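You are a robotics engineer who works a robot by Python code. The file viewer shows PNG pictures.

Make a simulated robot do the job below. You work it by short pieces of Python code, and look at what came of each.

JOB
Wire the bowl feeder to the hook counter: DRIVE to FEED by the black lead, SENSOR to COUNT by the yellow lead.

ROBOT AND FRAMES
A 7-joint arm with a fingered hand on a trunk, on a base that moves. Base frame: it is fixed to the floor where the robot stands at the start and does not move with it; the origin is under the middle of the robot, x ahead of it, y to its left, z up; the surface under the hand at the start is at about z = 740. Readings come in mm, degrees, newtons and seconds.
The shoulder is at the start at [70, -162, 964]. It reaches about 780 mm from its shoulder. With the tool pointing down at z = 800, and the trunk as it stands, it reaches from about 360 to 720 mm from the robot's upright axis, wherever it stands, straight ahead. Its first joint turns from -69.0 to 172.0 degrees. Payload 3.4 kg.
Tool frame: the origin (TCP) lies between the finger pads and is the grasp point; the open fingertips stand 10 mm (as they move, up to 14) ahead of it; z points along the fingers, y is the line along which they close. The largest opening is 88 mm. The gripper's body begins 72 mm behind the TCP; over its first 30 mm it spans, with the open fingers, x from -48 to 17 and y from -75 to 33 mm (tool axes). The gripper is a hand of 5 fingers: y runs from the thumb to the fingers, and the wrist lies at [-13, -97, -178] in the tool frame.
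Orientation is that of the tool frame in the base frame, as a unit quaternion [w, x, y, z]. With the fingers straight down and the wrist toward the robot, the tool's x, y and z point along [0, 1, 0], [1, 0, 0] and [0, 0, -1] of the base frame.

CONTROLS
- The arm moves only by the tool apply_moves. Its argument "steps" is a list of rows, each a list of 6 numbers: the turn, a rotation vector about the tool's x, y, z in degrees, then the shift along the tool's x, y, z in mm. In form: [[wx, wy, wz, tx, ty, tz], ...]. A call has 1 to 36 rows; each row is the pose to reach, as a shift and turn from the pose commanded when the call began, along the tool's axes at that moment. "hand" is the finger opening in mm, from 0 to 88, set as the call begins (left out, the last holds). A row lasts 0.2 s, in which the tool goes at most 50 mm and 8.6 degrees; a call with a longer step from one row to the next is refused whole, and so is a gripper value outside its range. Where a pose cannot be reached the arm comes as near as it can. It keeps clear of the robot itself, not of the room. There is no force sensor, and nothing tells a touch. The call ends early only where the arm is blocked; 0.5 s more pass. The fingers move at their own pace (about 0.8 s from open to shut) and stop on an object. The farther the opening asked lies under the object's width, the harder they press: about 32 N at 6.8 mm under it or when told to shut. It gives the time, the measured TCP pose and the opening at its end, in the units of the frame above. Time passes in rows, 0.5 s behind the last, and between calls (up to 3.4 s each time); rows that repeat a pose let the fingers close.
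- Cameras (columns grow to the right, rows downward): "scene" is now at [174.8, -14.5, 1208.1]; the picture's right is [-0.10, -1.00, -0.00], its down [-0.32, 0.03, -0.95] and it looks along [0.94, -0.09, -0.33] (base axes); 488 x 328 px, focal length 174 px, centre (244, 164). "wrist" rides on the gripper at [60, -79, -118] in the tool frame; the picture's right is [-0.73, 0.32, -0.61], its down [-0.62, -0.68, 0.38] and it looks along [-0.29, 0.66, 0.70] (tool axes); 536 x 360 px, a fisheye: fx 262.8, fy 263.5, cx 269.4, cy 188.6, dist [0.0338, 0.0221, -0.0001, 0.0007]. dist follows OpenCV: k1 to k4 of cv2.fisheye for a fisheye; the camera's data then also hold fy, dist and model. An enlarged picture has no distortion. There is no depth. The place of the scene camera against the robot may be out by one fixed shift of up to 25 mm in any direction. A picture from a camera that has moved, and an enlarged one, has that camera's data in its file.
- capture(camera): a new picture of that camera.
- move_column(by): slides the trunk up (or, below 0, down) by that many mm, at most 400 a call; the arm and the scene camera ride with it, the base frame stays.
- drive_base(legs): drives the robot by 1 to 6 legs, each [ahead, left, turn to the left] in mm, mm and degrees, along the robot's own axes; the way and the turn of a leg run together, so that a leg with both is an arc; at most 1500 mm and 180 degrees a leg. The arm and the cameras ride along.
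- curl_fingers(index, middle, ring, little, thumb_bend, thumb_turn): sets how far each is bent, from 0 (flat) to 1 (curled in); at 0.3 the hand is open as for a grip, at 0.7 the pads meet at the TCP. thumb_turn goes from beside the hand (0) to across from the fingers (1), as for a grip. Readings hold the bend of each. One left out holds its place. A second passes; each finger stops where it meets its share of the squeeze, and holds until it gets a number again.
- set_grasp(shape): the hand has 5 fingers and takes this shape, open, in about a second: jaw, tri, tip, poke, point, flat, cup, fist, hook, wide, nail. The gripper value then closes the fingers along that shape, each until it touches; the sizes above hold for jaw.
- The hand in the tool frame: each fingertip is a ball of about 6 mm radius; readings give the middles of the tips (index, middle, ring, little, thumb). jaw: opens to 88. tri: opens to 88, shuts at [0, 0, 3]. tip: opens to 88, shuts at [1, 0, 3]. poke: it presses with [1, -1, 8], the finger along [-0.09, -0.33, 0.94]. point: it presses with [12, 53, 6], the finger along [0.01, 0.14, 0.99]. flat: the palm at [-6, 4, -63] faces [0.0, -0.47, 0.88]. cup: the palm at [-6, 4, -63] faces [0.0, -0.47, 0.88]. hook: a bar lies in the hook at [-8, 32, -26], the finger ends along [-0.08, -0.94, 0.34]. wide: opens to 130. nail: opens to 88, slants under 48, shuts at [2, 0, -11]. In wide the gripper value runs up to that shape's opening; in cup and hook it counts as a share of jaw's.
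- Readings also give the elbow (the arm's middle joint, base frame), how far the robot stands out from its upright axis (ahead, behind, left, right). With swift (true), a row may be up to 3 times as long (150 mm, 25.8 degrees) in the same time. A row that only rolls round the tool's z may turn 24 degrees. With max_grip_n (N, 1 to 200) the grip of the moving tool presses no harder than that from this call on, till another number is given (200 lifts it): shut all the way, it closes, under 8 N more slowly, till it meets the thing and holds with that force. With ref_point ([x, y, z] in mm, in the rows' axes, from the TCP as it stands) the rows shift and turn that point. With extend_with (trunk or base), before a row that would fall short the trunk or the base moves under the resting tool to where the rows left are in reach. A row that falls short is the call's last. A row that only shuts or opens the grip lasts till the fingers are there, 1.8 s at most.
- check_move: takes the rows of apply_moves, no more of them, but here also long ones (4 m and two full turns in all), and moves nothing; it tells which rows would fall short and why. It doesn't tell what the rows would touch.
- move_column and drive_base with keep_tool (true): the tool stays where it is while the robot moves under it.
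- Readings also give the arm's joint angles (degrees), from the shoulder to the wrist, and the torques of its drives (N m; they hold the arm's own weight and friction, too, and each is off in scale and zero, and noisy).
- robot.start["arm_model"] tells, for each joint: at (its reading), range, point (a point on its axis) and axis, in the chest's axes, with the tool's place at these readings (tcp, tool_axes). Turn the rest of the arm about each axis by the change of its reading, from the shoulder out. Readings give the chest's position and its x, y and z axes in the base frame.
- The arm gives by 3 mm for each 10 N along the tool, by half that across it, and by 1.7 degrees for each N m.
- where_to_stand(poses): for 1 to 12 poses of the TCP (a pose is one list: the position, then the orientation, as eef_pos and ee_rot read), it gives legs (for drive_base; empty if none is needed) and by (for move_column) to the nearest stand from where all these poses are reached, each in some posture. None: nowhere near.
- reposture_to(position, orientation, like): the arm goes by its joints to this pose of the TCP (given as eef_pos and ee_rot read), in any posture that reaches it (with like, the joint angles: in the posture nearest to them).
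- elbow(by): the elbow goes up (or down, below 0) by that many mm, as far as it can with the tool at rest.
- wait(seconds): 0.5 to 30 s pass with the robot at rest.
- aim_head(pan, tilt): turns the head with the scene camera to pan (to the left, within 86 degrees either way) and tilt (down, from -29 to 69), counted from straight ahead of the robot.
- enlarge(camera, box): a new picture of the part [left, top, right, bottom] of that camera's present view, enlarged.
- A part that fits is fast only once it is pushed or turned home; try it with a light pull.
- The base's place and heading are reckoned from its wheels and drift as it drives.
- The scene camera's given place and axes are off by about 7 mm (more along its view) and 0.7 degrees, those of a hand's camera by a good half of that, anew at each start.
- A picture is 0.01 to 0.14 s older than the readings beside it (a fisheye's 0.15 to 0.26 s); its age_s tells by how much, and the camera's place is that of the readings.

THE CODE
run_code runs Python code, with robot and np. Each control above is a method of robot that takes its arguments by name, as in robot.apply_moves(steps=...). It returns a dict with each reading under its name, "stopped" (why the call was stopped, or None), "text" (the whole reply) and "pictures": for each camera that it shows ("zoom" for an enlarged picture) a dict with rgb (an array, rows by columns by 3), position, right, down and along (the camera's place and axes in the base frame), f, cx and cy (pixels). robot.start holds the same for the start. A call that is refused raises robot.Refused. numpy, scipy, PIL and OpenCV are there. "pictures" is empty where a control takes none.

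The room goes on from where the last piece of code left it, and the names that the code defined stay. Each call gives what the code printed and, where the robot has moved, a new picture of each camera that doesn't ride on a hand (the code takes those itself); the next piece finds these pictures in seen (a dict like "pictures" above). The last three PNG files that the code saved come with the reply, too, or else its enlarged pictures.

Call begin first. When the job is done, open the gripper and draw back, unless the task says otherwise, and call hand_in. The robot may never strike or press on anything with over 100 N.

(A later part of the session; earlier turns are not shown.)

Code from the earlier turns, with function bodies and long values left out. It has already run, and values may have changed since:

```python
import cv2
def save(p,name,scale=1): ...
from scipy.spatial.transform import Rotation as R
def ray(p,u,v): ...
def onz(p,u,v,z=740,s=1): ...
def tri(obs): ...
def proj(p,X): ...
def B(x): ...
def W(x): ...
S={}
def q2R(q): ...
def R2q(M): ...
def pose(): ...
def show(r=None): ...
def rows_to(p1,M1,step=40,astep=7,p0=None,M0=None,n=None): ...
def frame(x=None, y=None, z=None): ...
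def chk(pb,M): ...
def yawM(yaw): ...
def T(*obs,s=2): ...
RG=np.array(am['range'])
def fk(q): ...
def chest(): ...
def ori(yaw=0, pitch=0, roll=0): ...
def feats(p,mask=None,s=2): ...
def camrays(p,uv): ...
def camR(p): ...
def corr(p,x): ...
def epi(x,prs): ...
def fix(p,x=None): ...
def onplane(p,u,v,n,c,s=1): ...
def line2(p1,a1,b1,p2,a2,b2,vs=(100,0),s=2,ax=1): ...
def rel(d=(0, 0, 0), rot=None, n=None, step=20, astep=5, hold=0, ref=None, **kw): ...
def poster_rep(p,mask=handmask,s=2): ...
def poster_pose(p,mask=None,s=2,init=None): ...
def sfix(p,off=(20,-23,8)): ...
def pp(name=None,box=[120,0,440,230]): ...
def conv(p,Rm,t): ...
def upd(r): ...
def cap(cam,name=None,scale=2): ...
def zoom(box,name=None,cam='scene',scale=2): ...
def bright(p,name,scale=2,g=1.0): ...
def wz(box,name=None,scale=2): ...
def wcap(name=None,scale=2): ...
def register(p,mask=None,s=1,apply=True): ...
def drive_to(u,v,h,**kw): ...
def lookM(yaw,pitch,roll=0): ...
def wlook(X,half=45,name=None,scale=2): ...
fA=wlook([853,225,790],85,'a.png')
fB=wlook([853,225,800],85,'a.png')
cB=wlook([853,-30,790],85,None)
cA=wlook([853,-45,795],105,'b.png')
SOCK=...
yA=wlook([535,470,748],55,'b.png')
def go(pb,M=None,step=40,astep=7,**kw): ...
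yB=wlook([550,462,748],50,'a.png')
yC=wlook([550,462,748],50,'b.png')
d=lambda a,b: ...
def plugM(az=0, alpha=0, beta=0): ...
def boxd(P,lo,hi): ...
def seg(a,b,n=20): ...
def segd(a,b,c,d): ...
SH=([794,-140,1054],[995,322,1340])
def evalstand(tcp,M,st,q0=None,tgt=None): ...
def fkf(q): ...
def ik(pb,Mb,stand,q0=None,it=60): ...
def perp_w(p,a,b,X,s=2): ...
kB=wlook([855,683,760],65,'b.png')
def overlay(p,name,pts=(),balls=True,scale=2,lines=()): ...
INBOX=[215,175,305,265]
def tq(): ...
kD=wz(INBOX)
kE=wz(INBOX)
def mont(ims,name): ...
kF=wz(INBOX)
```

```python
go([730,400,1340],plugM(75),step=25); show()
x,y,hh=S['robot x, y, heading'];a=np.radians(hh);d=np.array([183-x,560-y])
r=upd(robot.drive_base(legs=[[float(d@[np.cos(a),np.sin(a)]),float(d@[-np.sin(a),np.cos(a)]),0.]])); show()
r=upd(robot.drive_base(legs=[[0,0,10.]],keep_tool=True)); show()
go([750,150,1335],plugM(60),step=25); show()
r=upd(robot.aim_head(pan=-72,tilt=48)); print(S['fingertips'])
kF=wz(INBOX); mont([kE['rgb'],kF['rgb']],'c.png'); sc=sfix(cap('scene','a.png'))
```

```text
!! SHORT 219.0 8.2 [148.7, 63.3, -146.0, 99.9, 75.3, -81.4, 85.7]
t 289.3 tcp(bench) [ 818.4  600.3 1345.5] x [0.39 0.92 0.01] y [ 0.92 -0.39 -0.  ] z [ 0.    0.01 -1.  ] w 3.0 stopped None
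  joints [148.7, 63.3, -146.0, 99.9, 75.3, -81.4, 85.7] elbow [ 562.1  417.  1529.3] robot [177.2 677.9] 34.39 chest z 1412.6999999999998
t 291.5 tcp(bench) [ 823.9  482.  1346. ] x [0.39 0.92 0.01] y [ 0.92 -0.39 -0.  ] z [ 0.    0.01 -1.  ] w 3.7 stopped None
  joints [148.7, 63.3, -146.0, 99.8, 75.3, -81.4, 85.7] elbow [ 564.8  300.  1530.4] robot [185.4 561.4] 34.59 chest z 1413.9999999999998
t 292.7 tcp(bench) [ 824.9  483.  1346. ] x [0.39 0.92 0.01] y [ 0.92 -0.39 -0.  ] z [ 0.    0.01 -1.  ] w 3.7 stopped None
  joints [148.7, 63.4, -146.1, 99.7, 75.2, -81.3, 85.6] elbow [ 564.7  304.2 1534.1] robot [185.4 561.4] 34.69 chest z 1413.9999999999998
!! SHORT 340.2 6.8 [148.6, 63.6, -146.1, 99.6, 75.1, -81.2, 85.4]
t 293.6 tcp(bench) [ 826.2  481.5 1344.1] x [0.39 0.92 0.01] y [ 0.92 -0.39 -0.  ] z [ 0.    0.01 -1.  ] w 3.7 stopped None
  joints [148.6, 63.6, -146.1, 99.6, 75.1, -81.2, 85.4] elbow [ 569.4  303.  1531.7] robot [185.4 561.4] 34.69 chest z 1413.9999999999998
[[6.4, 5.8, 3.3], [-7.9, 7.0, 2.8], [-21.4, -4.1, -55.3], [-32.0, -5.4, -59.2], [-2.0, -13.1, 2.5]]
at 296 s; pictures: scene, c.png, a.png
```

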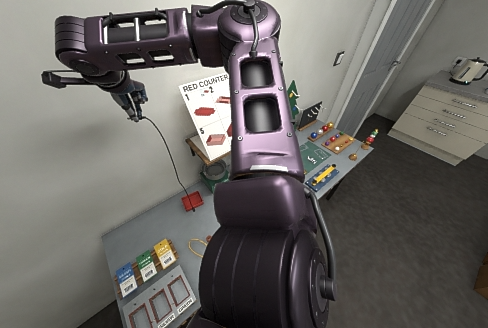

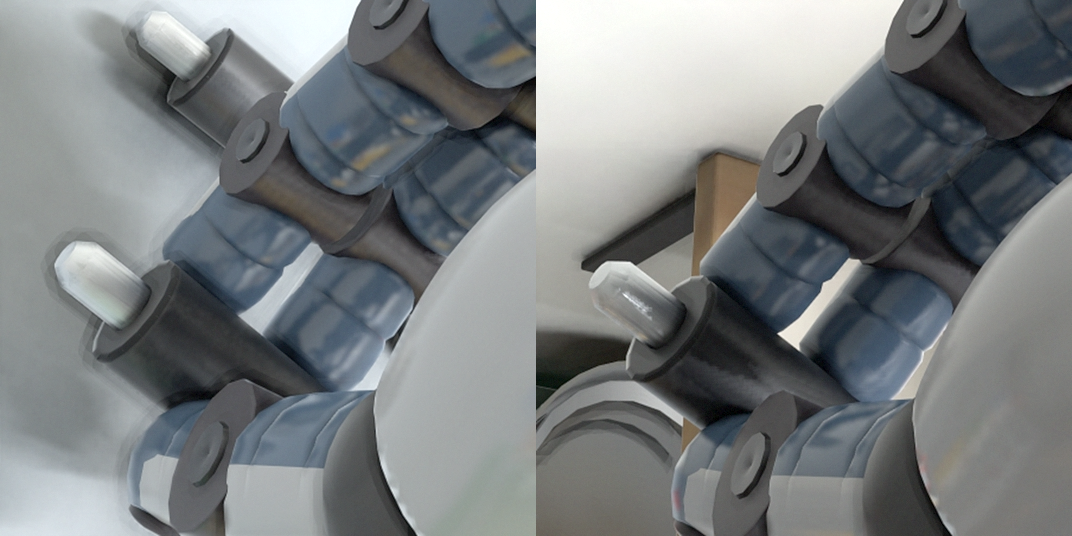

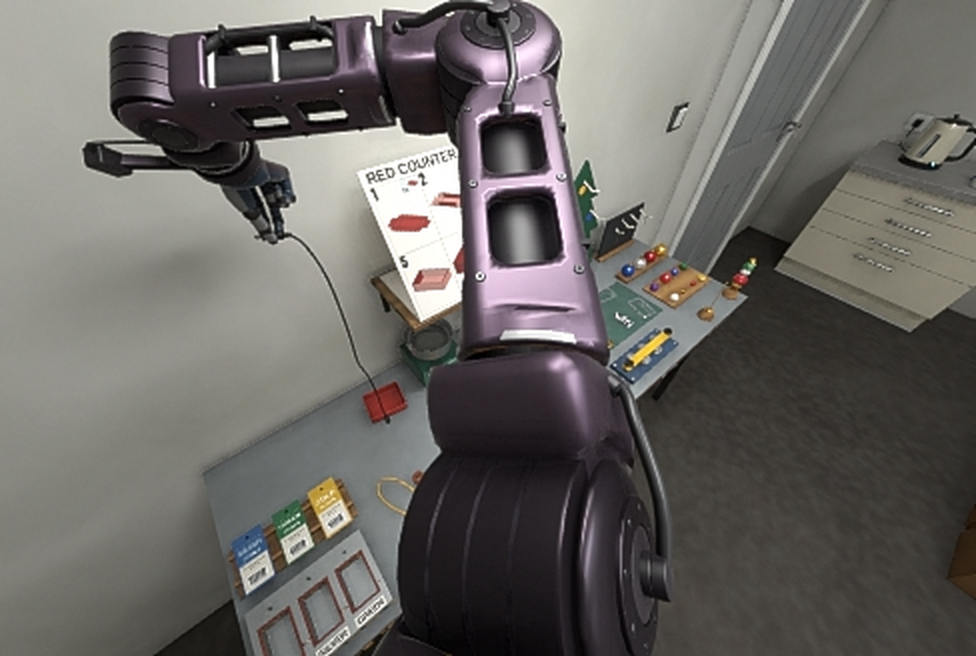

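```python
def go(pb,M=None,step=40,astep=7,tol=6,**kw):
    if M is None: M=pose()[1]
    rows=rows_to(np.array(pb,float),M,step,astep)
    if len(rows)>36: raise Exception('too long')
    r=upd(robot.apply_moves(steps=rows,**kw)); 
    if r['stopped']: print('STOPPED',r['stopped'])
    p,Mm=pose();e=np.linalg.norm(p-pb);a=np.linalg.norm(R.from_matrix(M.T@Mm).as_rotvec(degrees=True))
    if e>tol or a>3:
        show(); raise Exception('SHORT %.1f mm %.1f deg %s'%(e,a,[l for l in r['text'].split('\n') if 'short' in l]))
    return r
r=upd(robot.drive_base(legs=[[-40,0,0],[0,0,-30]])); show()
p=pose()[0]
rel((765-p[0],150-p[1],-30),n=5); show()
r=upd(robot.aim_head(pan=-32,tilt=48)); print(S['fingertips'])
kF=wz(INBOX); mont([kE['rgb'],kF['rgb']],'c.png'); sc=sfix(cap('scene','a.png'))
```

```text
t 298.0 tcp(bench) [ 664.1  145.8 1345.3] x [0.8  0.6  0.01] y [ 0.6 -0.8 -0. ] z [ 0.01  0.01 -1.  ] w 3.4 stopped None
  joints [148.7, 63.6, -146.0, 99.7, 75.1, -81.2, 85.5] elbow [ 352.7  120.5 1530.6] robot [147.8 534.9] 4.39 chest z 1413.4999999999998
t 300.5 tcp(bench) [ 765.4  147.6 1315.4] x [0.8  0.6  0.01] y [ 0.6  -0.8  -0.01] z [ 0.    0.01 -1.  ] w 1.3 stopped None
  joints [123.6, 49.9, -133.1, 71.4, 78.8, -71.5, 78.2] elbow [ 437.5  172.7 1517. ] robot [147.8 534.9] 4.39 chest z 1414.9999999999998
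[[7.6, 6.8, 2.5], [-7.4, 7.6, 2.2], [-21.4, -4.1, -55.3], [-32.0, -5.4, -59.2], [-0.4, -12.3, 2.8]]
at 304 s; pictures: scene, c.png, a.png
```

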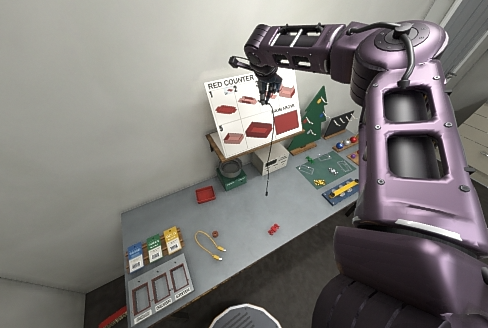

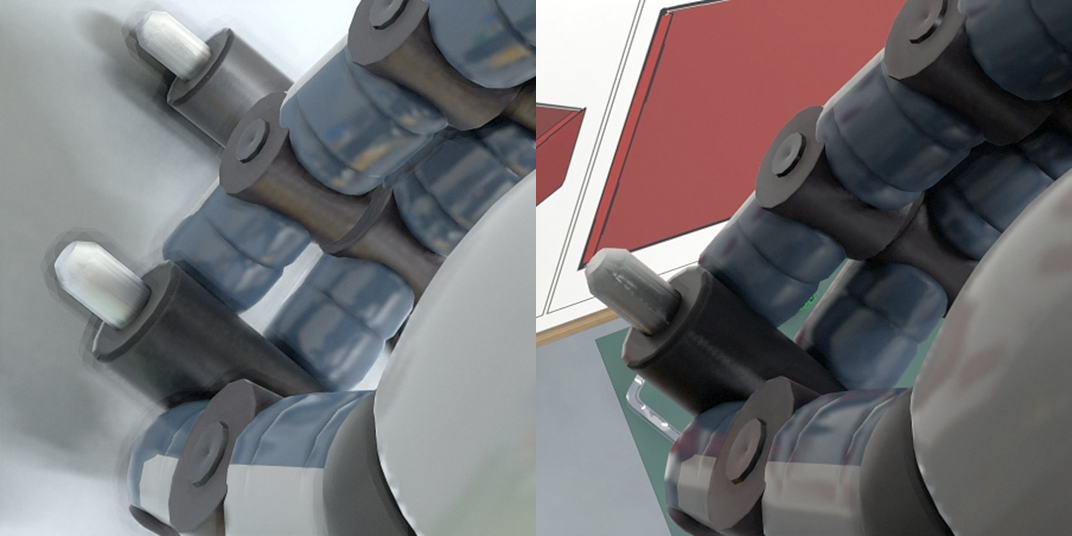

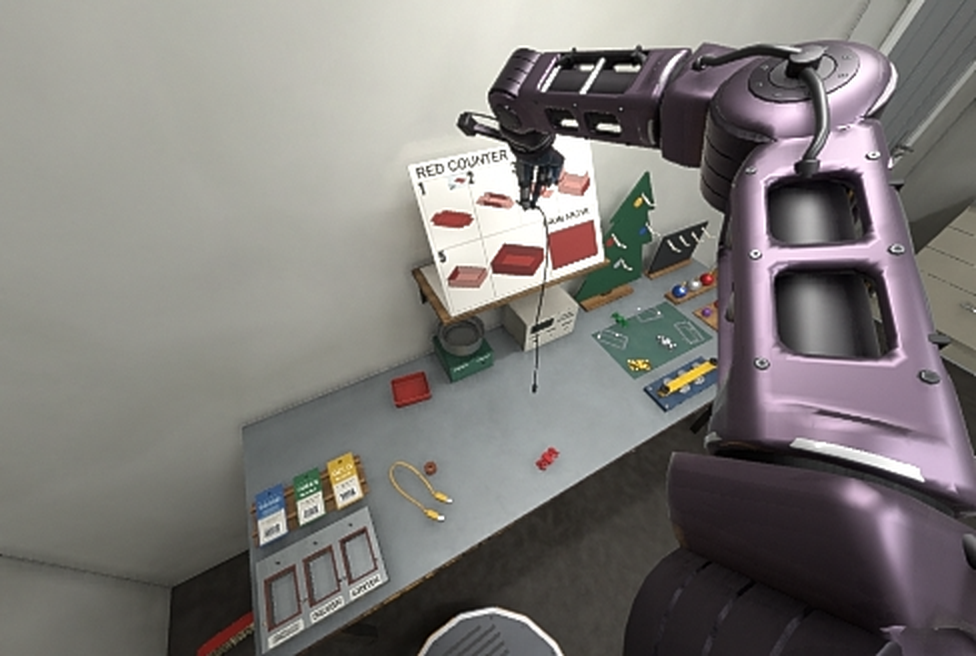

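```python
rel((25,20,0),n=3)
rel((0,0,-35),n=3)
rel((-50,-45,-60),n=5); show()
z=zoom([200,120,340,240],'a.png',scale=1.5)
r=upd(robot.move_column(by=-40))
rel((-50,-45,-40),n=5); show()
r=upd(robot.move_column(by=-70)); show()
z=zoom([200,120,340,240],'b.png',scale=1.5)
```

```text
t 309.4 tcp(bench) [ 739.8  123.4 1219.9] x [0.8  0.59 0.01] y [ 0.59 -0.8  -0.  ] z [ 0.    0.01 -1.  ] w 2.2 stopped None
  joints [111.7, 59.4, -127.6, 79.7, 65.9, -66.4, 86.1] elbow [ 422.6  141.  1462.2] robot [147.8 534.9] 4.39 chest z 1414.9999999999998
t 313.1 tcp(bench) [ 688.8   79.3 1139.1] x [0.8  0.59 0.01] y [ 0.59 -0.8  -0.  ] z [ 0.    0.01 -1.  ] w 2.2 stopped None
  joints [107.7, 71.7, -124.6, 87.2, 57.7, -64.4, 85.4] elbow [ 374.   106.1 1395.7] robot [147.8 534.9] 4.39 chest z 1371.2999999999997
t 314.8 tcp(bench) [ 690.3   79.1 1070.1] x [0.8  0.59 0.01] y [ 0.59 -0.8  -0.  ] z [ 0.01  0.01 -1.  ] w 2.2 stopped None
  joints [107.9, 71.6, -124.8, 87.1, 57.8, -64.3, 85.4] elbow [ 372.3  105.4 1325. ] robot [147.8 534.9] 4.39 chest z 1301.9999999999998
at 316 s; pictures: scene, a.png, b.png
```

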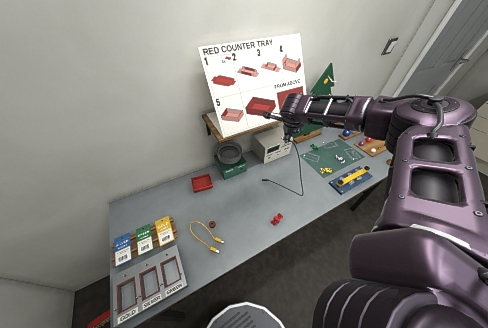

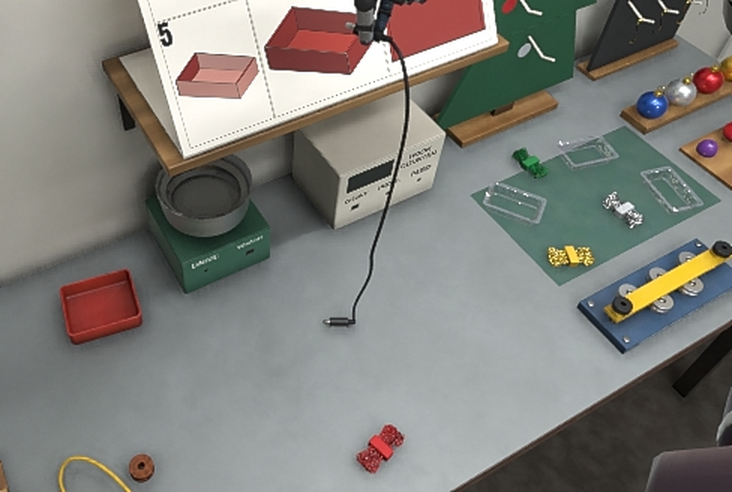

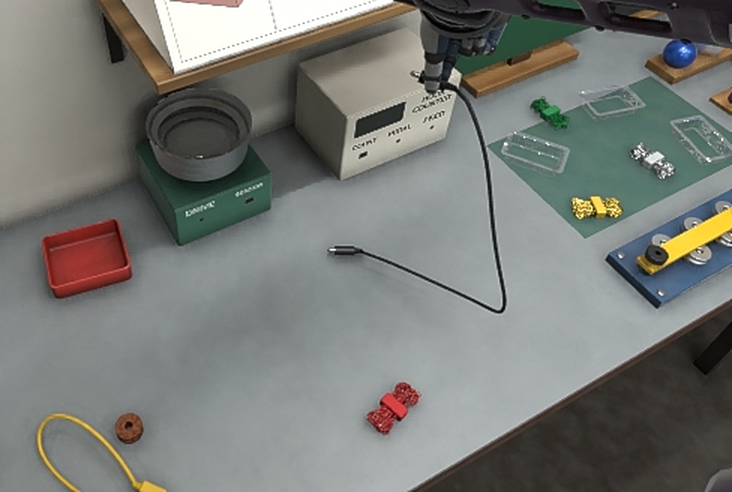

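```python
rel((20,80,0),n=4)
r=upd(robot.move_column(by=-140)); show()
rel((20,90,-30),n=5); show()
z=zoom([190,120,340,260],'a.png',scale=1.5)
x,y,hh=S['robot x, y, heading'];a=np.radians(hh);d=np.array([183-x,560-y])
r=upd(robot.drive_base(legs=[[float(d@[np.cos(a),np.sin(a)]),float(d@[-np.sin(a),np.cos(a)]),0.],[0,0,float(45-hh)]],keep_tool=True)); show()
r=upd(robot.aim_head(pan=-72,tilt=40)); sc=sfix(cap('scene','b.png'))
```

```text
t 324.0 tcp(bench) [709.1 157.9 929.8] x [0.8  0.59 0.01] y [ 0.59 -0.8   0.  ] z [ 0.  0. -1.] w 2.1 stopped None
  joints [104.7, 62.9, -122.6, 91.8, 57.1, -70.5, 97.4] elbow [ 411.1  132.  1191.6] robot [147.8 534.9] 4.39 chest z 1166.7999999999997
t 325.5 tcp(bench) [728.4 248.2 896.8] x [0.8  0.59 0.01] y [ 0.59 -0.8   0.  ] z [ 0.  0. -1.] w 2.1 stopped None
  joints [100.0, 49.7, -122.5, 91.7, 57.8, -73.9, 110.5] elbow [ 464.9  176.3 1184.1] robot [147.8 534.9] 4.39 chest z 1161.2999999999997
t 332.7 tcp(bench) [731.1 250.4 898.1] x [0.8  0.6  0.01] y [ 0.6 -0.8 -0. ] z [ 0.01  0.01 -1.  ] w 2.0 stopped None
  joints [93.7, 123.8, -110.1, 112.1, 43.2, -76.7, 98.0] elbow [ 440.9  200.5 1148. ] robot [187.3 563.8] 45.19 chest z 1166.6999999999998
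at 335 s; pictures: scene, a.png, b.png
```

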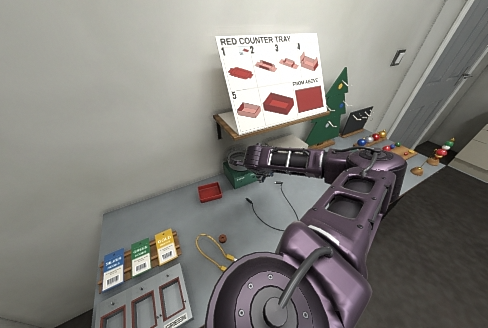

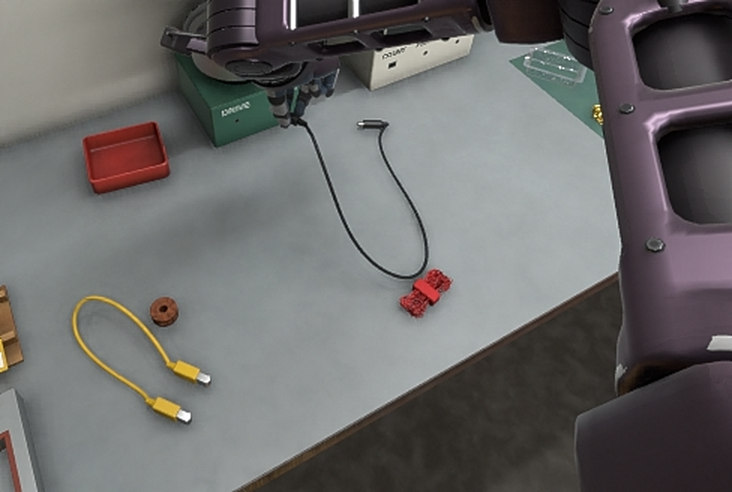

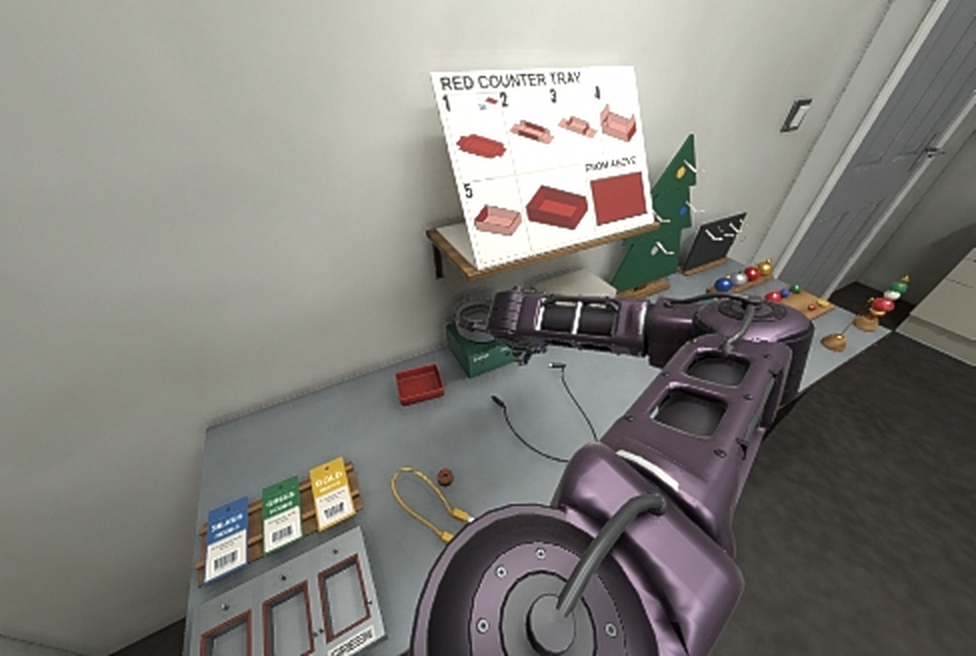

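```python
print(S['fingertips'],S['gripper_width'])
rel(hand=26)
w=wcap('a.png')
z=sfix(zoom([215,150,335,250],'b.png'))
print(onz(sc,497,400,747,2),onz(sc,557,366,747,2))
```

```text
[[5.6, 3.4, 2.0], [-7.8, 2.6, 1.6], [-21.4, -4.1, -55.3], [-32.0, -5.4, -59.2], [-1.4, -2.1, 1.9]] 0.0
[783.4 303.9 747. ] [809.1 122.1 747. ]
at 337 s; pictures: scene, a.png, b.png
```

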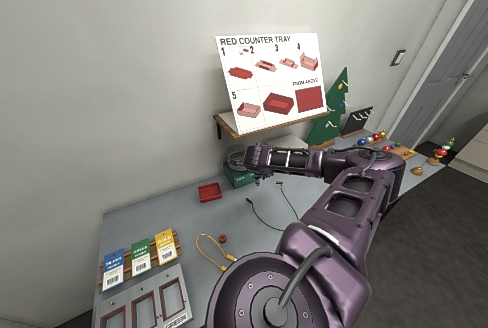

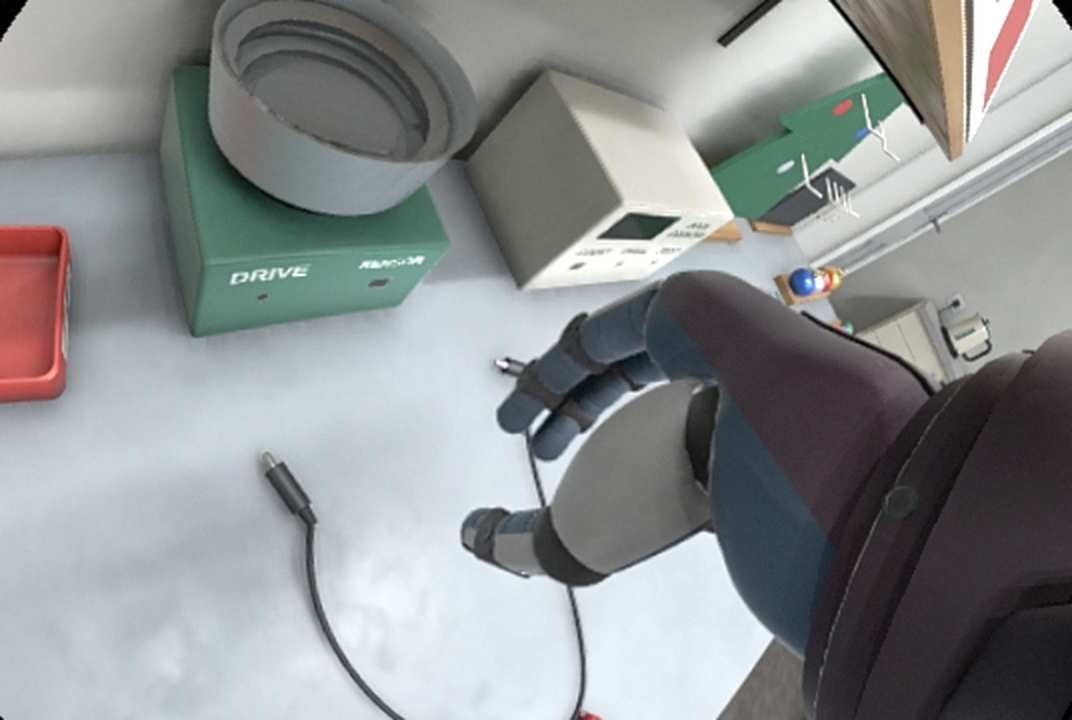

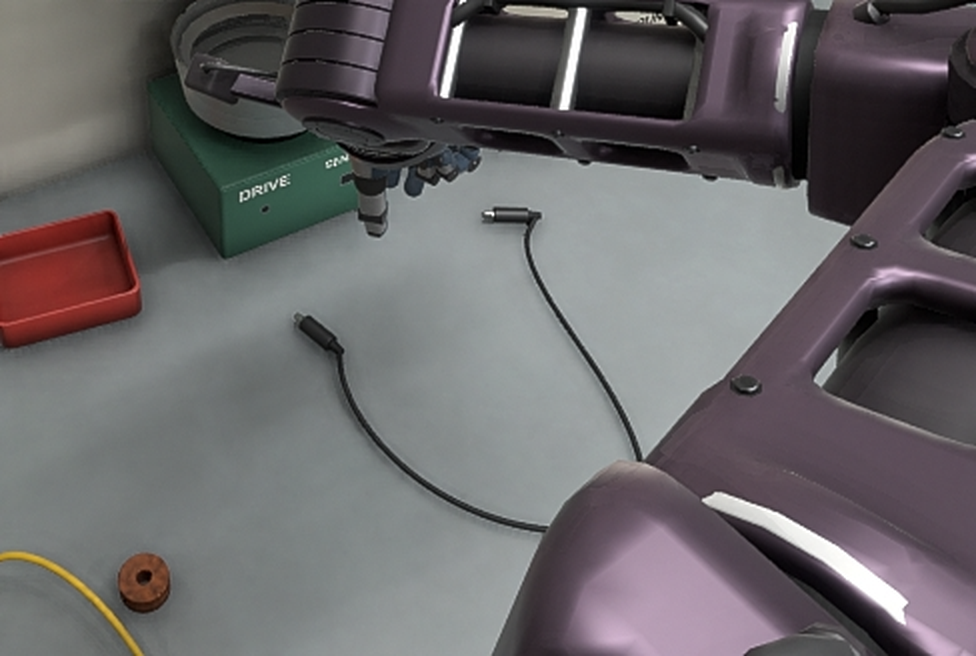

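```python
def darkblob(p,uv,rad,thr=None):
    g=cv2.cvtColor(p['rgb'],cv2.COLOR_RGB2GRAY).astype(float);g=cv2.GaussianBlur(g,(0,0),.7)
    H,Wd=g.shape;yy,xx=np.mgrid[:H,:Wd];win=np.hypot(xx-uv[0],yy-uv[1])<rad
    lo=np.percentile(g[win],.3);hi=np.median(g[win]);m=(g<(lo+.4*(hi-lo) if thr is None else thr))&win
    n,lab,st,c=cv2.connectedComponentsWithStats(m.astype(np.uint8))
    cand=[i for i in range(1,n) if st[i,4]>25]
    i=min(cand,key=lambda i:np.linalg.norm(c[i]-uv)-.02*np.sqrt(st[i,4]));return c[i],st[i,4]
obsD=[];ims=[]
for pb,az,be in [([720,260,830],30,10),([715,230,790],15,10),([730,290,785],5,12)]:
    go(pb,plugM(az,0,be)); upd(robot.wait(seconds=.5)); show()
    p=wlook(SOCK['DRIVE']+[0,-20,8],60);obsD.append(p);ims.append(p['rgb']);print(p['position'],proj(p,SOCK['DRIVE']))
mont(ims,'a.png')
kA=wlook([765,295,747],60,'b.png')
```

```text
t 338.3 tcp(bench) [721.9 259.9 831.1] x [0.87 0.5  0.  ] y [ 0.49 -0.85 -0.18] z [-0.09  0.15 -0.98] w 24.7 stopped None
  joints [92.5, 116.5, -122.7, 101.6, 52.0, -65.1, 106.9] elbow [ 470.1  214.9 1153.3] robot [187.2 563.9] 45.09 chest z 1175.5999999999997
[746.  338.  965.4] [214.7 338.3]
t 339.9 tcp(bench) [713.  229.6 789.2] x [0.97 0.26 0.  ] y [ 0.26 -0.95 -0.17] z [-0.04  0.17 -0.99] w 24.7 stopped None
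  joints [95.9, 112.5, -133.9, 92.3, 54.9, -61.6, 119.3] elbow [ 489.3  223.5 1141.4] robot [187.2 563.9] 45.09 chest z 1175.5999999999997
[757.9 300.  923.5] [236.  374.9]
t 341.3 tcp(bench) [731.9 292.1 783.9] x [1.   0.09 0.  ] y [ 0.09 -0.97 -0.21] z [-0.02  0.2  -0.98] w 24.7 stopped None
  joints [93.6, 100.9, -135.5, 92.0, 63.6, -64.4, 136.2] elbow [ 542.9  253.2 1155.2] robot [187.2 563.9] 45.09 chest z 1177.6999999999998
[789.4 346.6 920.4] [225.7 353.8]
at 341 s; pictures: scene, a.png, b.png
```

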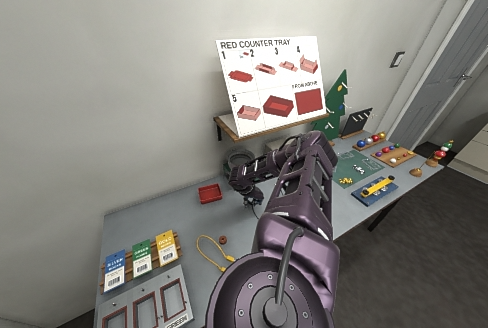

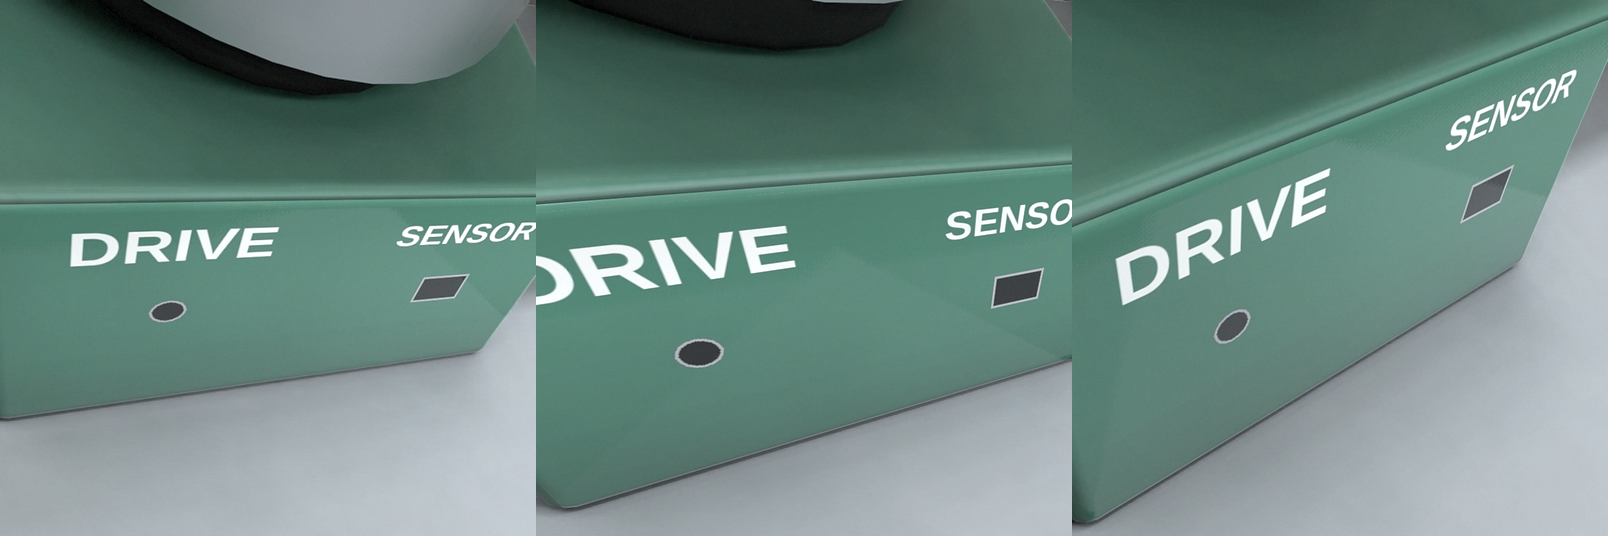

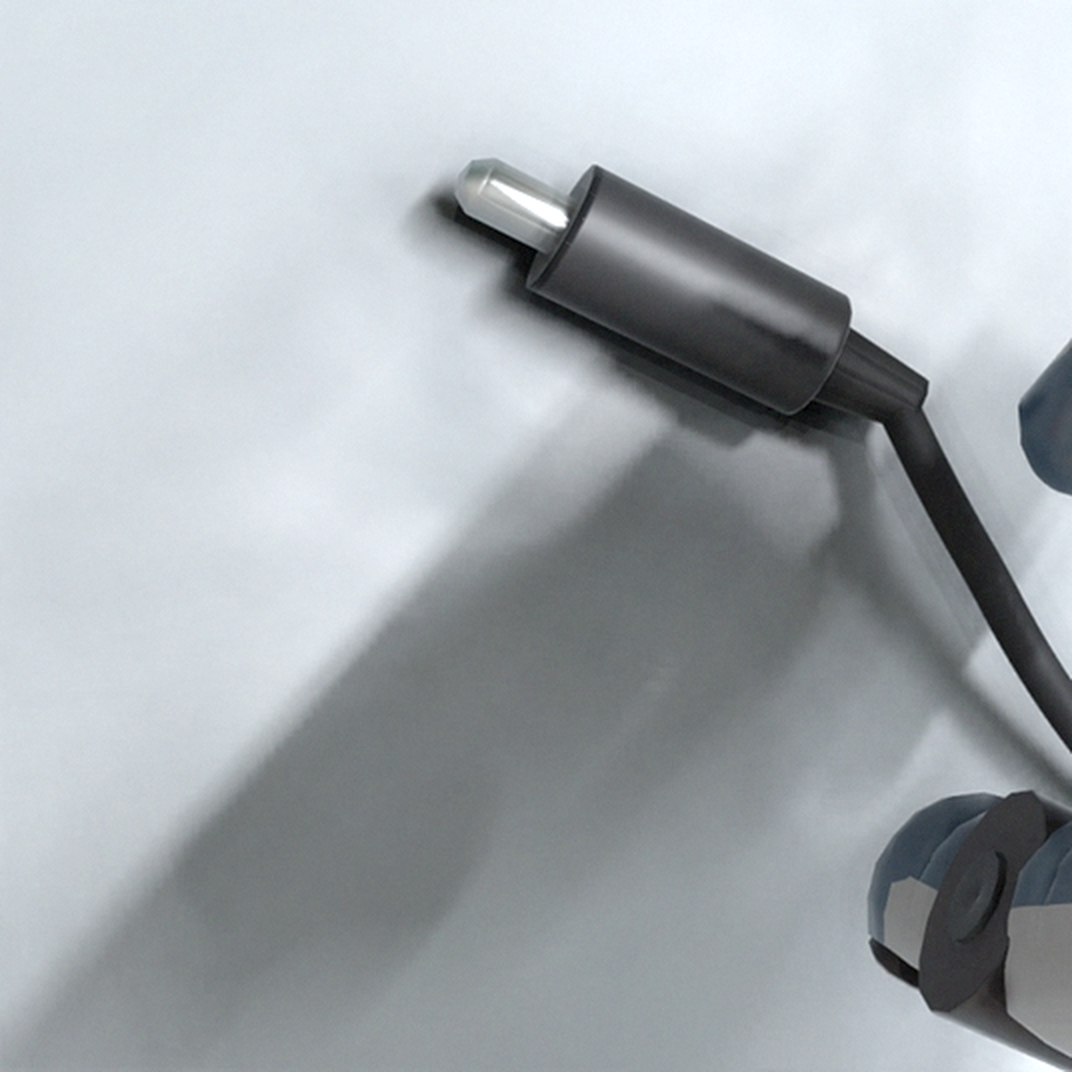

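```python
uvD=[darkblob(p,g,28)[0] for p,g in zip(obsD,[(168,311),(699-536,353),(1232-1072,326)])]
uvS=[darkblob(p,g,45)[0] for p,g in zip(obsD,[(440,288),(1017-536,288),(1487-1072,194)])]
print(uvD,uvS)
D_,e=tri([(p,*uv) for p,uv in zip(obsD,uvD)]);print('DRIVE',D_,e)
S_,e=tri([(p,*uv) for p,uv in zip(obsD,uvS)]);print('SENSOR',S_,e, np.degrees(np.arctan2((D_-S_)[0],(D_-S_)[1])),np.linalg.norm(D_-S_))
for p,uv in zip(obsD,uvD): print(onz(p,*uv,780.),onz(p,*uv,779.))
print('bottom edge',[onz(obsD[1],u,v,741) for u,v in[(575-536,508),(1070-536,362)]],[onz(obsD[2],u,v,741) for u,v in[(1100-1072,519),(1518-1072,264)]],[onz(obsD[0],u,v,741) for u,v in[(10,419),(478,353)]])
tt=onz(kA,463,182,747,2);ff=onz(kA,562,226,747,2);rr=onz(kA,828,362,747,2);print(tt,ff,rr,np.degrees(np.arctan2(*(tt-rr)[[1,0]])),perp_w(kA,(528,286),(597,166),ff))
```

```text
[array([167.3, 311. ]), array([163.1, 352.9]), array([159.9, 326. ])] [array([439. , 287.5]), array([480.3, 287.5]), array([414.4, 193.4])]
DRIVE [861.5 270.5 781.5] [0.5, 0.9, 1.4]
SENSOR [863.7 200.8 780.5] [0.4, 0.9, 1.1] -1.8014978228659986 69.7923397181483
[861.9 270.3 780. ] [862.5 269.9 779. ]
[861.6 270.7 780. ] [862.4 270.5 779. ]
[863.7 268.8 780. ] [864.2 268.2 779. ]
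bottom edge [array([862. , 301.8, 741. ]), array([863.8, 174.7, 741. ])] [array([863.8, 299. , 741. ]), array([866.4, 167.2, 741. ])] [array([862. , 300.6, 741. ]), array([864.8, 167.8, 741. ])]
[791.5 281.1 747. ] [783. 278. 747.] [757.5 270.3 747. ] 17.784204274393577 11.905696245651843
at 341 s; pictures: none, as the robot has not moved
```

```python
SOCK['DRIVE']=np.array([862,270.3,780.3]);SOCK['SENSOR']=np.array([863.4,200.6,780.3]);AZF=1.0
def dirv(az): return np.array([np.cos(np.radians(az)),np.sin(np.radians(az)),0])
def touch_down(maxd=9,step=1.5,thr=2.2):
    t0=tq()
    for i in range(int(maxd/step)):
        rel((0,0,-step),n=1);d=tq()-t0;print('  z',round(pose()[0][2],1),'dtq',d.round(1))
        if np.linalg.norm(d[:4])>thr and d[0]+d[2]<-2: return True
    return False
g=ff-14.3*dirv(17.8)
go([g[0],g[1],775],plugM(17.8,0,3),step=20,hand=22)
p=pose()[0];rel((g[0]-p[0],g[1]-p[1],755-p[2]),n=3); show(); upd(robot.wait(seconds=.5))
kC=wz(INBOX);overlay(kC,'a.png',[tt,ff,rr],scale=2)
```

```text
t 343.8 tcp(bench) [769.8 273.1 754.2] x [ 0.95  0.3  -0.  ] y [ 0.3  -0.95 -0.05] z [-0.02  0.05 -1.  ] w 20.9 stopped None
  joints [83.1, 87.7, -140.6, 80.8, 59.9, -51.8, 136.9] elbow [ 588.9  299.1 1153.4] robot [187.2 563.9] 45.09 chest z 1178.1999999999998
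at 344 s; pictures: scene, a.png
```

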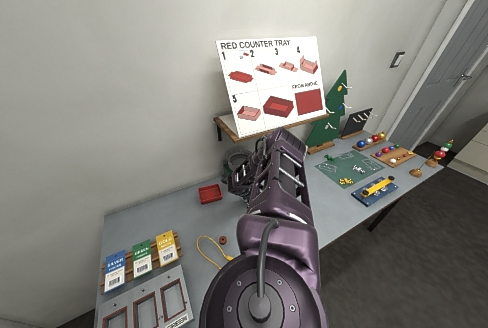

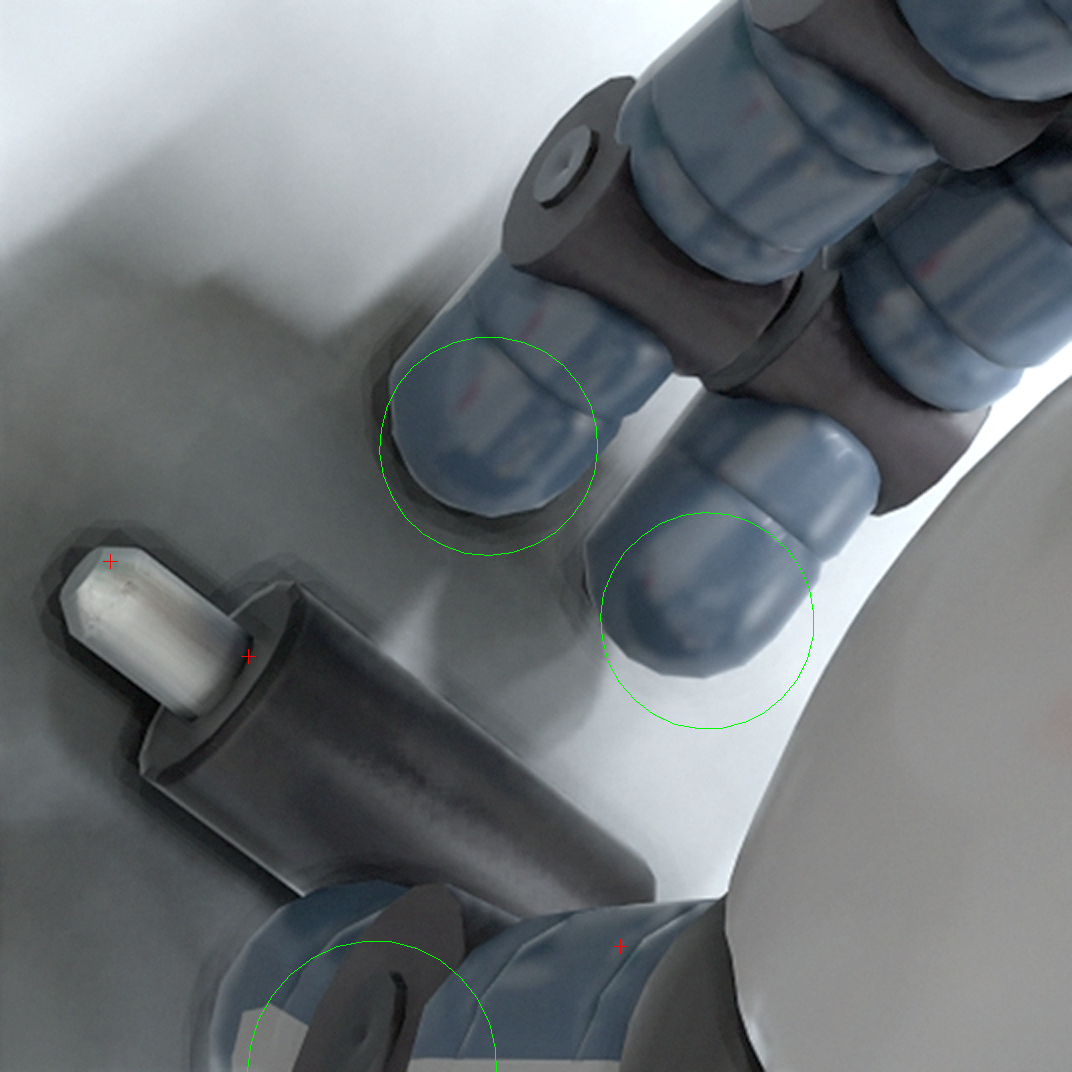

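```python
def swivel_family(tcp,M,st,q0):
    # all elbow postures for one tool pose
    q,e,pts,m=ik(tcp,M,st,q0);out=[]
    cM=R.from_euler('z',st[2],degrees=True).as_matrix();cp=np.array([st[0],st[1],st[3]],float);pt=cM.T@(tcp-cp);Mt=cM.T@M
    for sgn in (1,-1):
        qq=q.copy();nprev=None
        for k in range(30):
            for j in range(3):
                p,Mm,pts,axs=fkf(qq);e=np.r_[pt-p,cv2.Rodrigues(Mt@Mm.T)[0][:,0]*300];J=np.r_[np.cross(axs,p-pts).T,axs.T*300]*np.pi/180
                qq=qq+np.linalg.pinv(J)@e
            m=np.min(np.minimum(qq-RG[:,0],RG[:,1]-qq))
            if m<0:break
            out.append((qq.copy(),m,cp+fkf(qq)[2]@cM.T))
            n=np.linalg.svd(J)[2][-1];n=n*sgn*np.sign(n[2]) if nprev is None else n*np.sign(n@nprev);nprev=n;qq=qq+8*n
    return out
def headcam(st,pan):
    # head camera place, roughly
    a=np.radians(st[2]);return np.array([st[0],st[1],st[3]])+R.from_euler('z',a).as_matrix()@HC
cp,cM=chest();sc=sfix(cap('scene'));HC=cM.T@(sc['position']-cp);print(HC,sc['position'])
tcp=SOCK['DRIVE']-[24,0,0]
for cz in (1000,1060,1120,1178):
    st=(187,564,45,cz);cam=headcam(st,0);fam=swivel_family(tcp,plugM(1,0,8),st,S['joint angles'])
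    fam.sort(key=lambda x:x[2][3][1]);print(cz)
    for q,m,pts in fam[::4]:
        print('  ',q.round(0),round(m),pts[3].round(0),'los',round(min(segd(cam,SOCK['DRIVE'],pts[3],pts[5]),segd(cam,SOCK['DRIVE'],pts[1],pts[3]))),'shelf',round(boxd(seg(pts[3],pts[5]),*SH)))
```

```text
[ 104.1 -127.2  209.6] [ 352.5  543.3 1387.4]
1000
1060
   [  83.   92. -105.   66.   71.  -81.  114.] 0 [ 579.  292. 1052.] los 80 shelf 71
   [ 66.  92. -88.  66.  72. -80. 114.] 1 [ 580.  293. 1054.] los 81 shelf 70
   [ 43.  92. -66.  66.  73. -79. 114.] 2 [ 581.  294. 1058.] los 82 shelf 70
   [ 19.  93. -45.  66.  75. -78. 115.] 3 [ 583.  296. 1063.] los 83 shelf 68
   [ -5.  95. -26.  66.  80. -75. 115.] 6 [ 587.  301. 1074.] los 83 shelf 66
   [-27. 104. -20.  66.  95. -64. 116.] 17 [ 601.  324. 1107.] los 65 shelf 58
   [-41. 115. -27.  66. 116. -51. 112.] 25 [ 620.  366. 1133.] los 36 shelf 54
   [-52. 124. -35.  66. 140. -41. 102.] 14 [ 635.  409. 1139.] los 9 shelf 58
1120
   [ -5.  79. -12.  60.  60. -80. 112.] 1 [ 579.  302. 1056.] los 64 shelf 70
   [ 10.  84. -37.  60.  69. -75. 115.] 6 [ 587.  306. 1078.] los 72 shelf 65
   [ 30.  86. -61.  60.  73. -72. 116.] 9 [ 591.  309. 1087.] los 74 shelf 63
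   [ 51.  86. -85.  60.  76. -70. 116.] 11 [ 594.  311. 1092.] los 76 shelf 61
   [  72.   86. -109.   60.   79.  -69.  116.] 12 [ 596.  314. 1098.] los 73 shelf 60
   [  88.   85. -127.   60.   81.  -67.  117.] 14 [ 599.  317. 1102.] los 71 shelf 59
1178
   [  9.  72. -25.  49.  56. -74. 110.] 7 [ 584.  326. 1075.] los 50 shelf 67
   [  6.  68. -13.  49.  48. -78. 107.] 3 [ 578.  327. 1061.] los 45 shelf 70
   [ 25.  77. -57.  49.  70. -67. 113.] 14 [ 596.  330. 1100.] los 59 shelf 60
   [ 38.  78. -76.  49.  77. -64. 115.] 17 [ 602.  334. 1110.] los 61 shelf 58
   [  55.   78. -102.   49.   85.  -60.  115.] 21 [ 609.  341. 1121.] los 54 shelf 55
   [  67.   77. -121.   49.   92.  -56.  115.] 25 [ 615.  348. 1129.] los 48 shelf 53
   [  81.   73. -146.   49.  104.  -51.  114.] 1 [ 625.  363. 1139.] los 36 shelf 52
at 344 s; pictures: none, as the robot has not moved
```

```python
rel((0,1.5,25),n=2)
r=upd(robot.move_column(by=-60,keep_tool=True)); show()
g2=g+[-0.5,1.5,0]
p=pose()[0];rel((g2[0]-p[0],g2[1]-p[1],754-p[2]),n=4); show()
print(touch_down())
upd(robot.wait(seconds=.5)); kC=wz(INBOX);overlay(kC,'a.png',[tt,ff,rr],scale=1.5)
```

```text
t 346.5 tcp(bench) [770.  274.2 782.1] x [ 0.95  0.3  -0.  ] y [ 0.3  -0.95 -0.05] z [-0.02  0.05 -1.  ] w 20.9 stopped None
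  joints [88.8, 103.3, -120.7, 93.5, 54.5, -73.3, 122.6] elbow [ 533.2  246.4 1105.2] robot [187.2 563.9] 45.09 chest z 1117.7999999999997
t 347.7 tcp(bench) [769.5 275.4 753.7] x [ 0.95  0.3  -0.  ] y [ 0.3  -0.95 -0.05] z [-0.02  0.05 -1.  ] w 20.9 stopped None
  joints [83.6, 98.6, -124.3, 89.9, 55.8, -66.1, 127.8] elbow [ 551.4  265.3 1109.5] robot [187.3 563.8] 45.09 chest z 1119.9999999999998
  z 751.9 dtq [-0.4 -0.4 -0.3 -0.6 -0.   0.1 -0. ]
  z 751.5 dtq [-0.5  0.5 -0.5  0.3  0.1  0.1 -0.1]
  z 751.2 dtq [-1.1 -0.6 -2.2  0.8  0.6  0.3 -0.1]
True
at 350 s; pictures: scene, a.png
```

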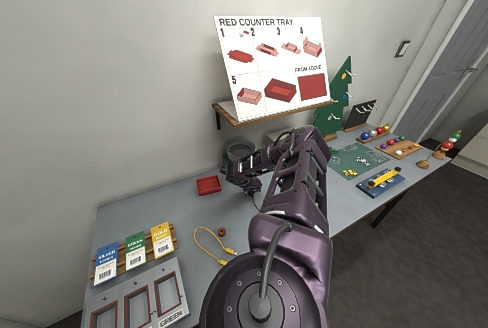

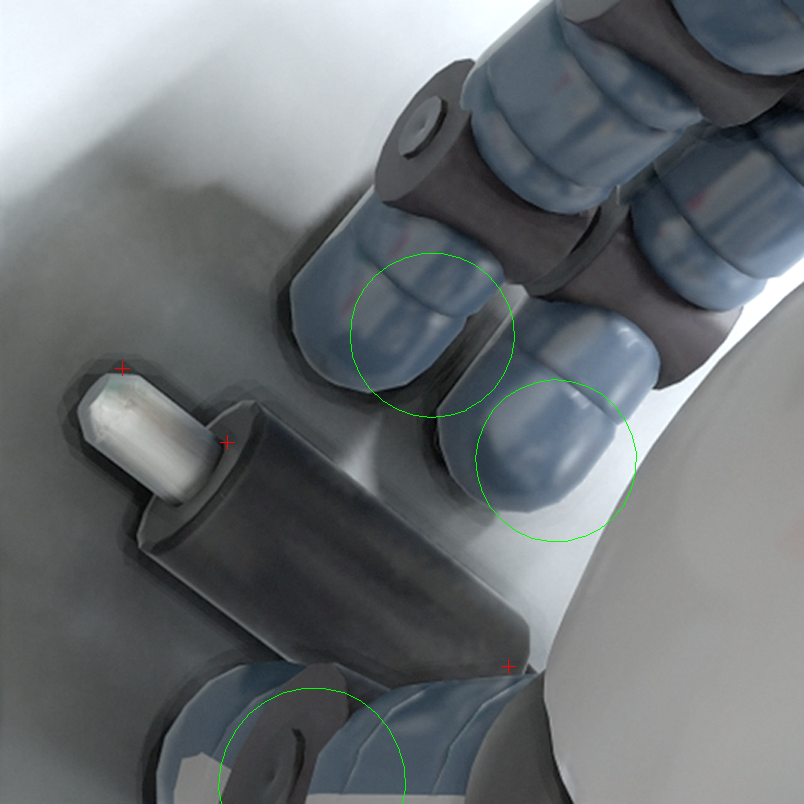

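```python
allp=[fA,fB,cA,cB,yA,yB,yC,kA,kB,kC,kD,kE,kF]+obsD
cs=np.array([p['tcp'][1].T@(p['position']-p['tcp'][0]) for p in allp]);print(cs.round(1))
CT=np.median(cs,0);CR=R.from_matrix([p['tcp'][1].T@camR(p) for p in allp]).mean().as_matrix()
def intool(p):
    q=dict(p);q['position']=CT;q['right'],q['down'],q['along']=CR.T;q['tcp']=(np.zeros(3),np.eye(3));return q
rel(hand=0,max_grip_n=7,hold=3); upd(robot.wait(seconds=.5)); show(); print(S['fingertips'])
kD=wz(INBOX);overlay(intool(kD),'a.png',scale=2)
rel((0,0,32),n=6); upd(robot.wait(seconds=.5)); show(); print(S['fingertips'])
kE=wz(INBOX);overlay(intool(kE),'b.png',scale=2)
```

```text
[[  60.5  -77.3 -122. ]
 [  59.6  -76.8 -123.2]
 [  59.8  -79.  -122.6]
 [  59.6  -76.8 -123.2]
 [  60.2  -78.7 -122.1]
 [  60.1  -77.2 -123.3]
 [  60.4  -77.1 -124.3]
 [  62.4  -76.2 -123.4]
 [  60.4  -77.8 -123.7]
 [  62.8  -79.3 -121.1]
 [  60.7  -79.3 -123. ]
 [  60.3  -78.8 -123.2]
 [  62.   -78.8 -124.1]
 [  60.   -78.5 -122.3]
 [  61.7  -78.6 -122.6]
 [  62.4  -76.2 -123.4]]
t 352.0 tcp(bench) [768.8 272.6 749.9] x [ 0.95  0.3  -0.  ] y [ 0.3  -0.95 -0.05] z [-0.02  0.05 -1.  ] w 7.6 stopped None
  joints [83.2, 98.1, -124.9, 89.5, 55.7, -65.3, 128.5] elbow [ 553.3  265.4 1106.7] robot [187.2 563.9] 45.09 chest z 1120.7999999999997
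[[6.9, 10.4, 2.8], [-6.8, 10.7, 3.3], [-19.9, -5.2, -54.3], [-30.0, -5.8, -57.9], [1.2, -11.4, 2.2]]
t 354.0 tcp(bench) [767.3 275.1 781.1] x [ 0.95  0.31 -0.  ] y [ 0.31 -0.95 -0.05] z [-0.02  0.05 -1.  ] w 7.6 stopped None
  joints [84.2, 102.8, -118.2, 93.8, 55.0, -71.7, 123.8] elbow [ 537.5  250.4 1109.4] robot [187.3 563.8] 45.09 chest z 1119.9999999999998
[[6.9, 10.4, 2.8], [-6.8, 10.7, 3.3], [-20.4, -4.2, -55.2], [-30.8, -4.5, -59.0], [1.2, -11.4, 2.2]]
at 354 s; pictures: scene, a.png, b.png
```

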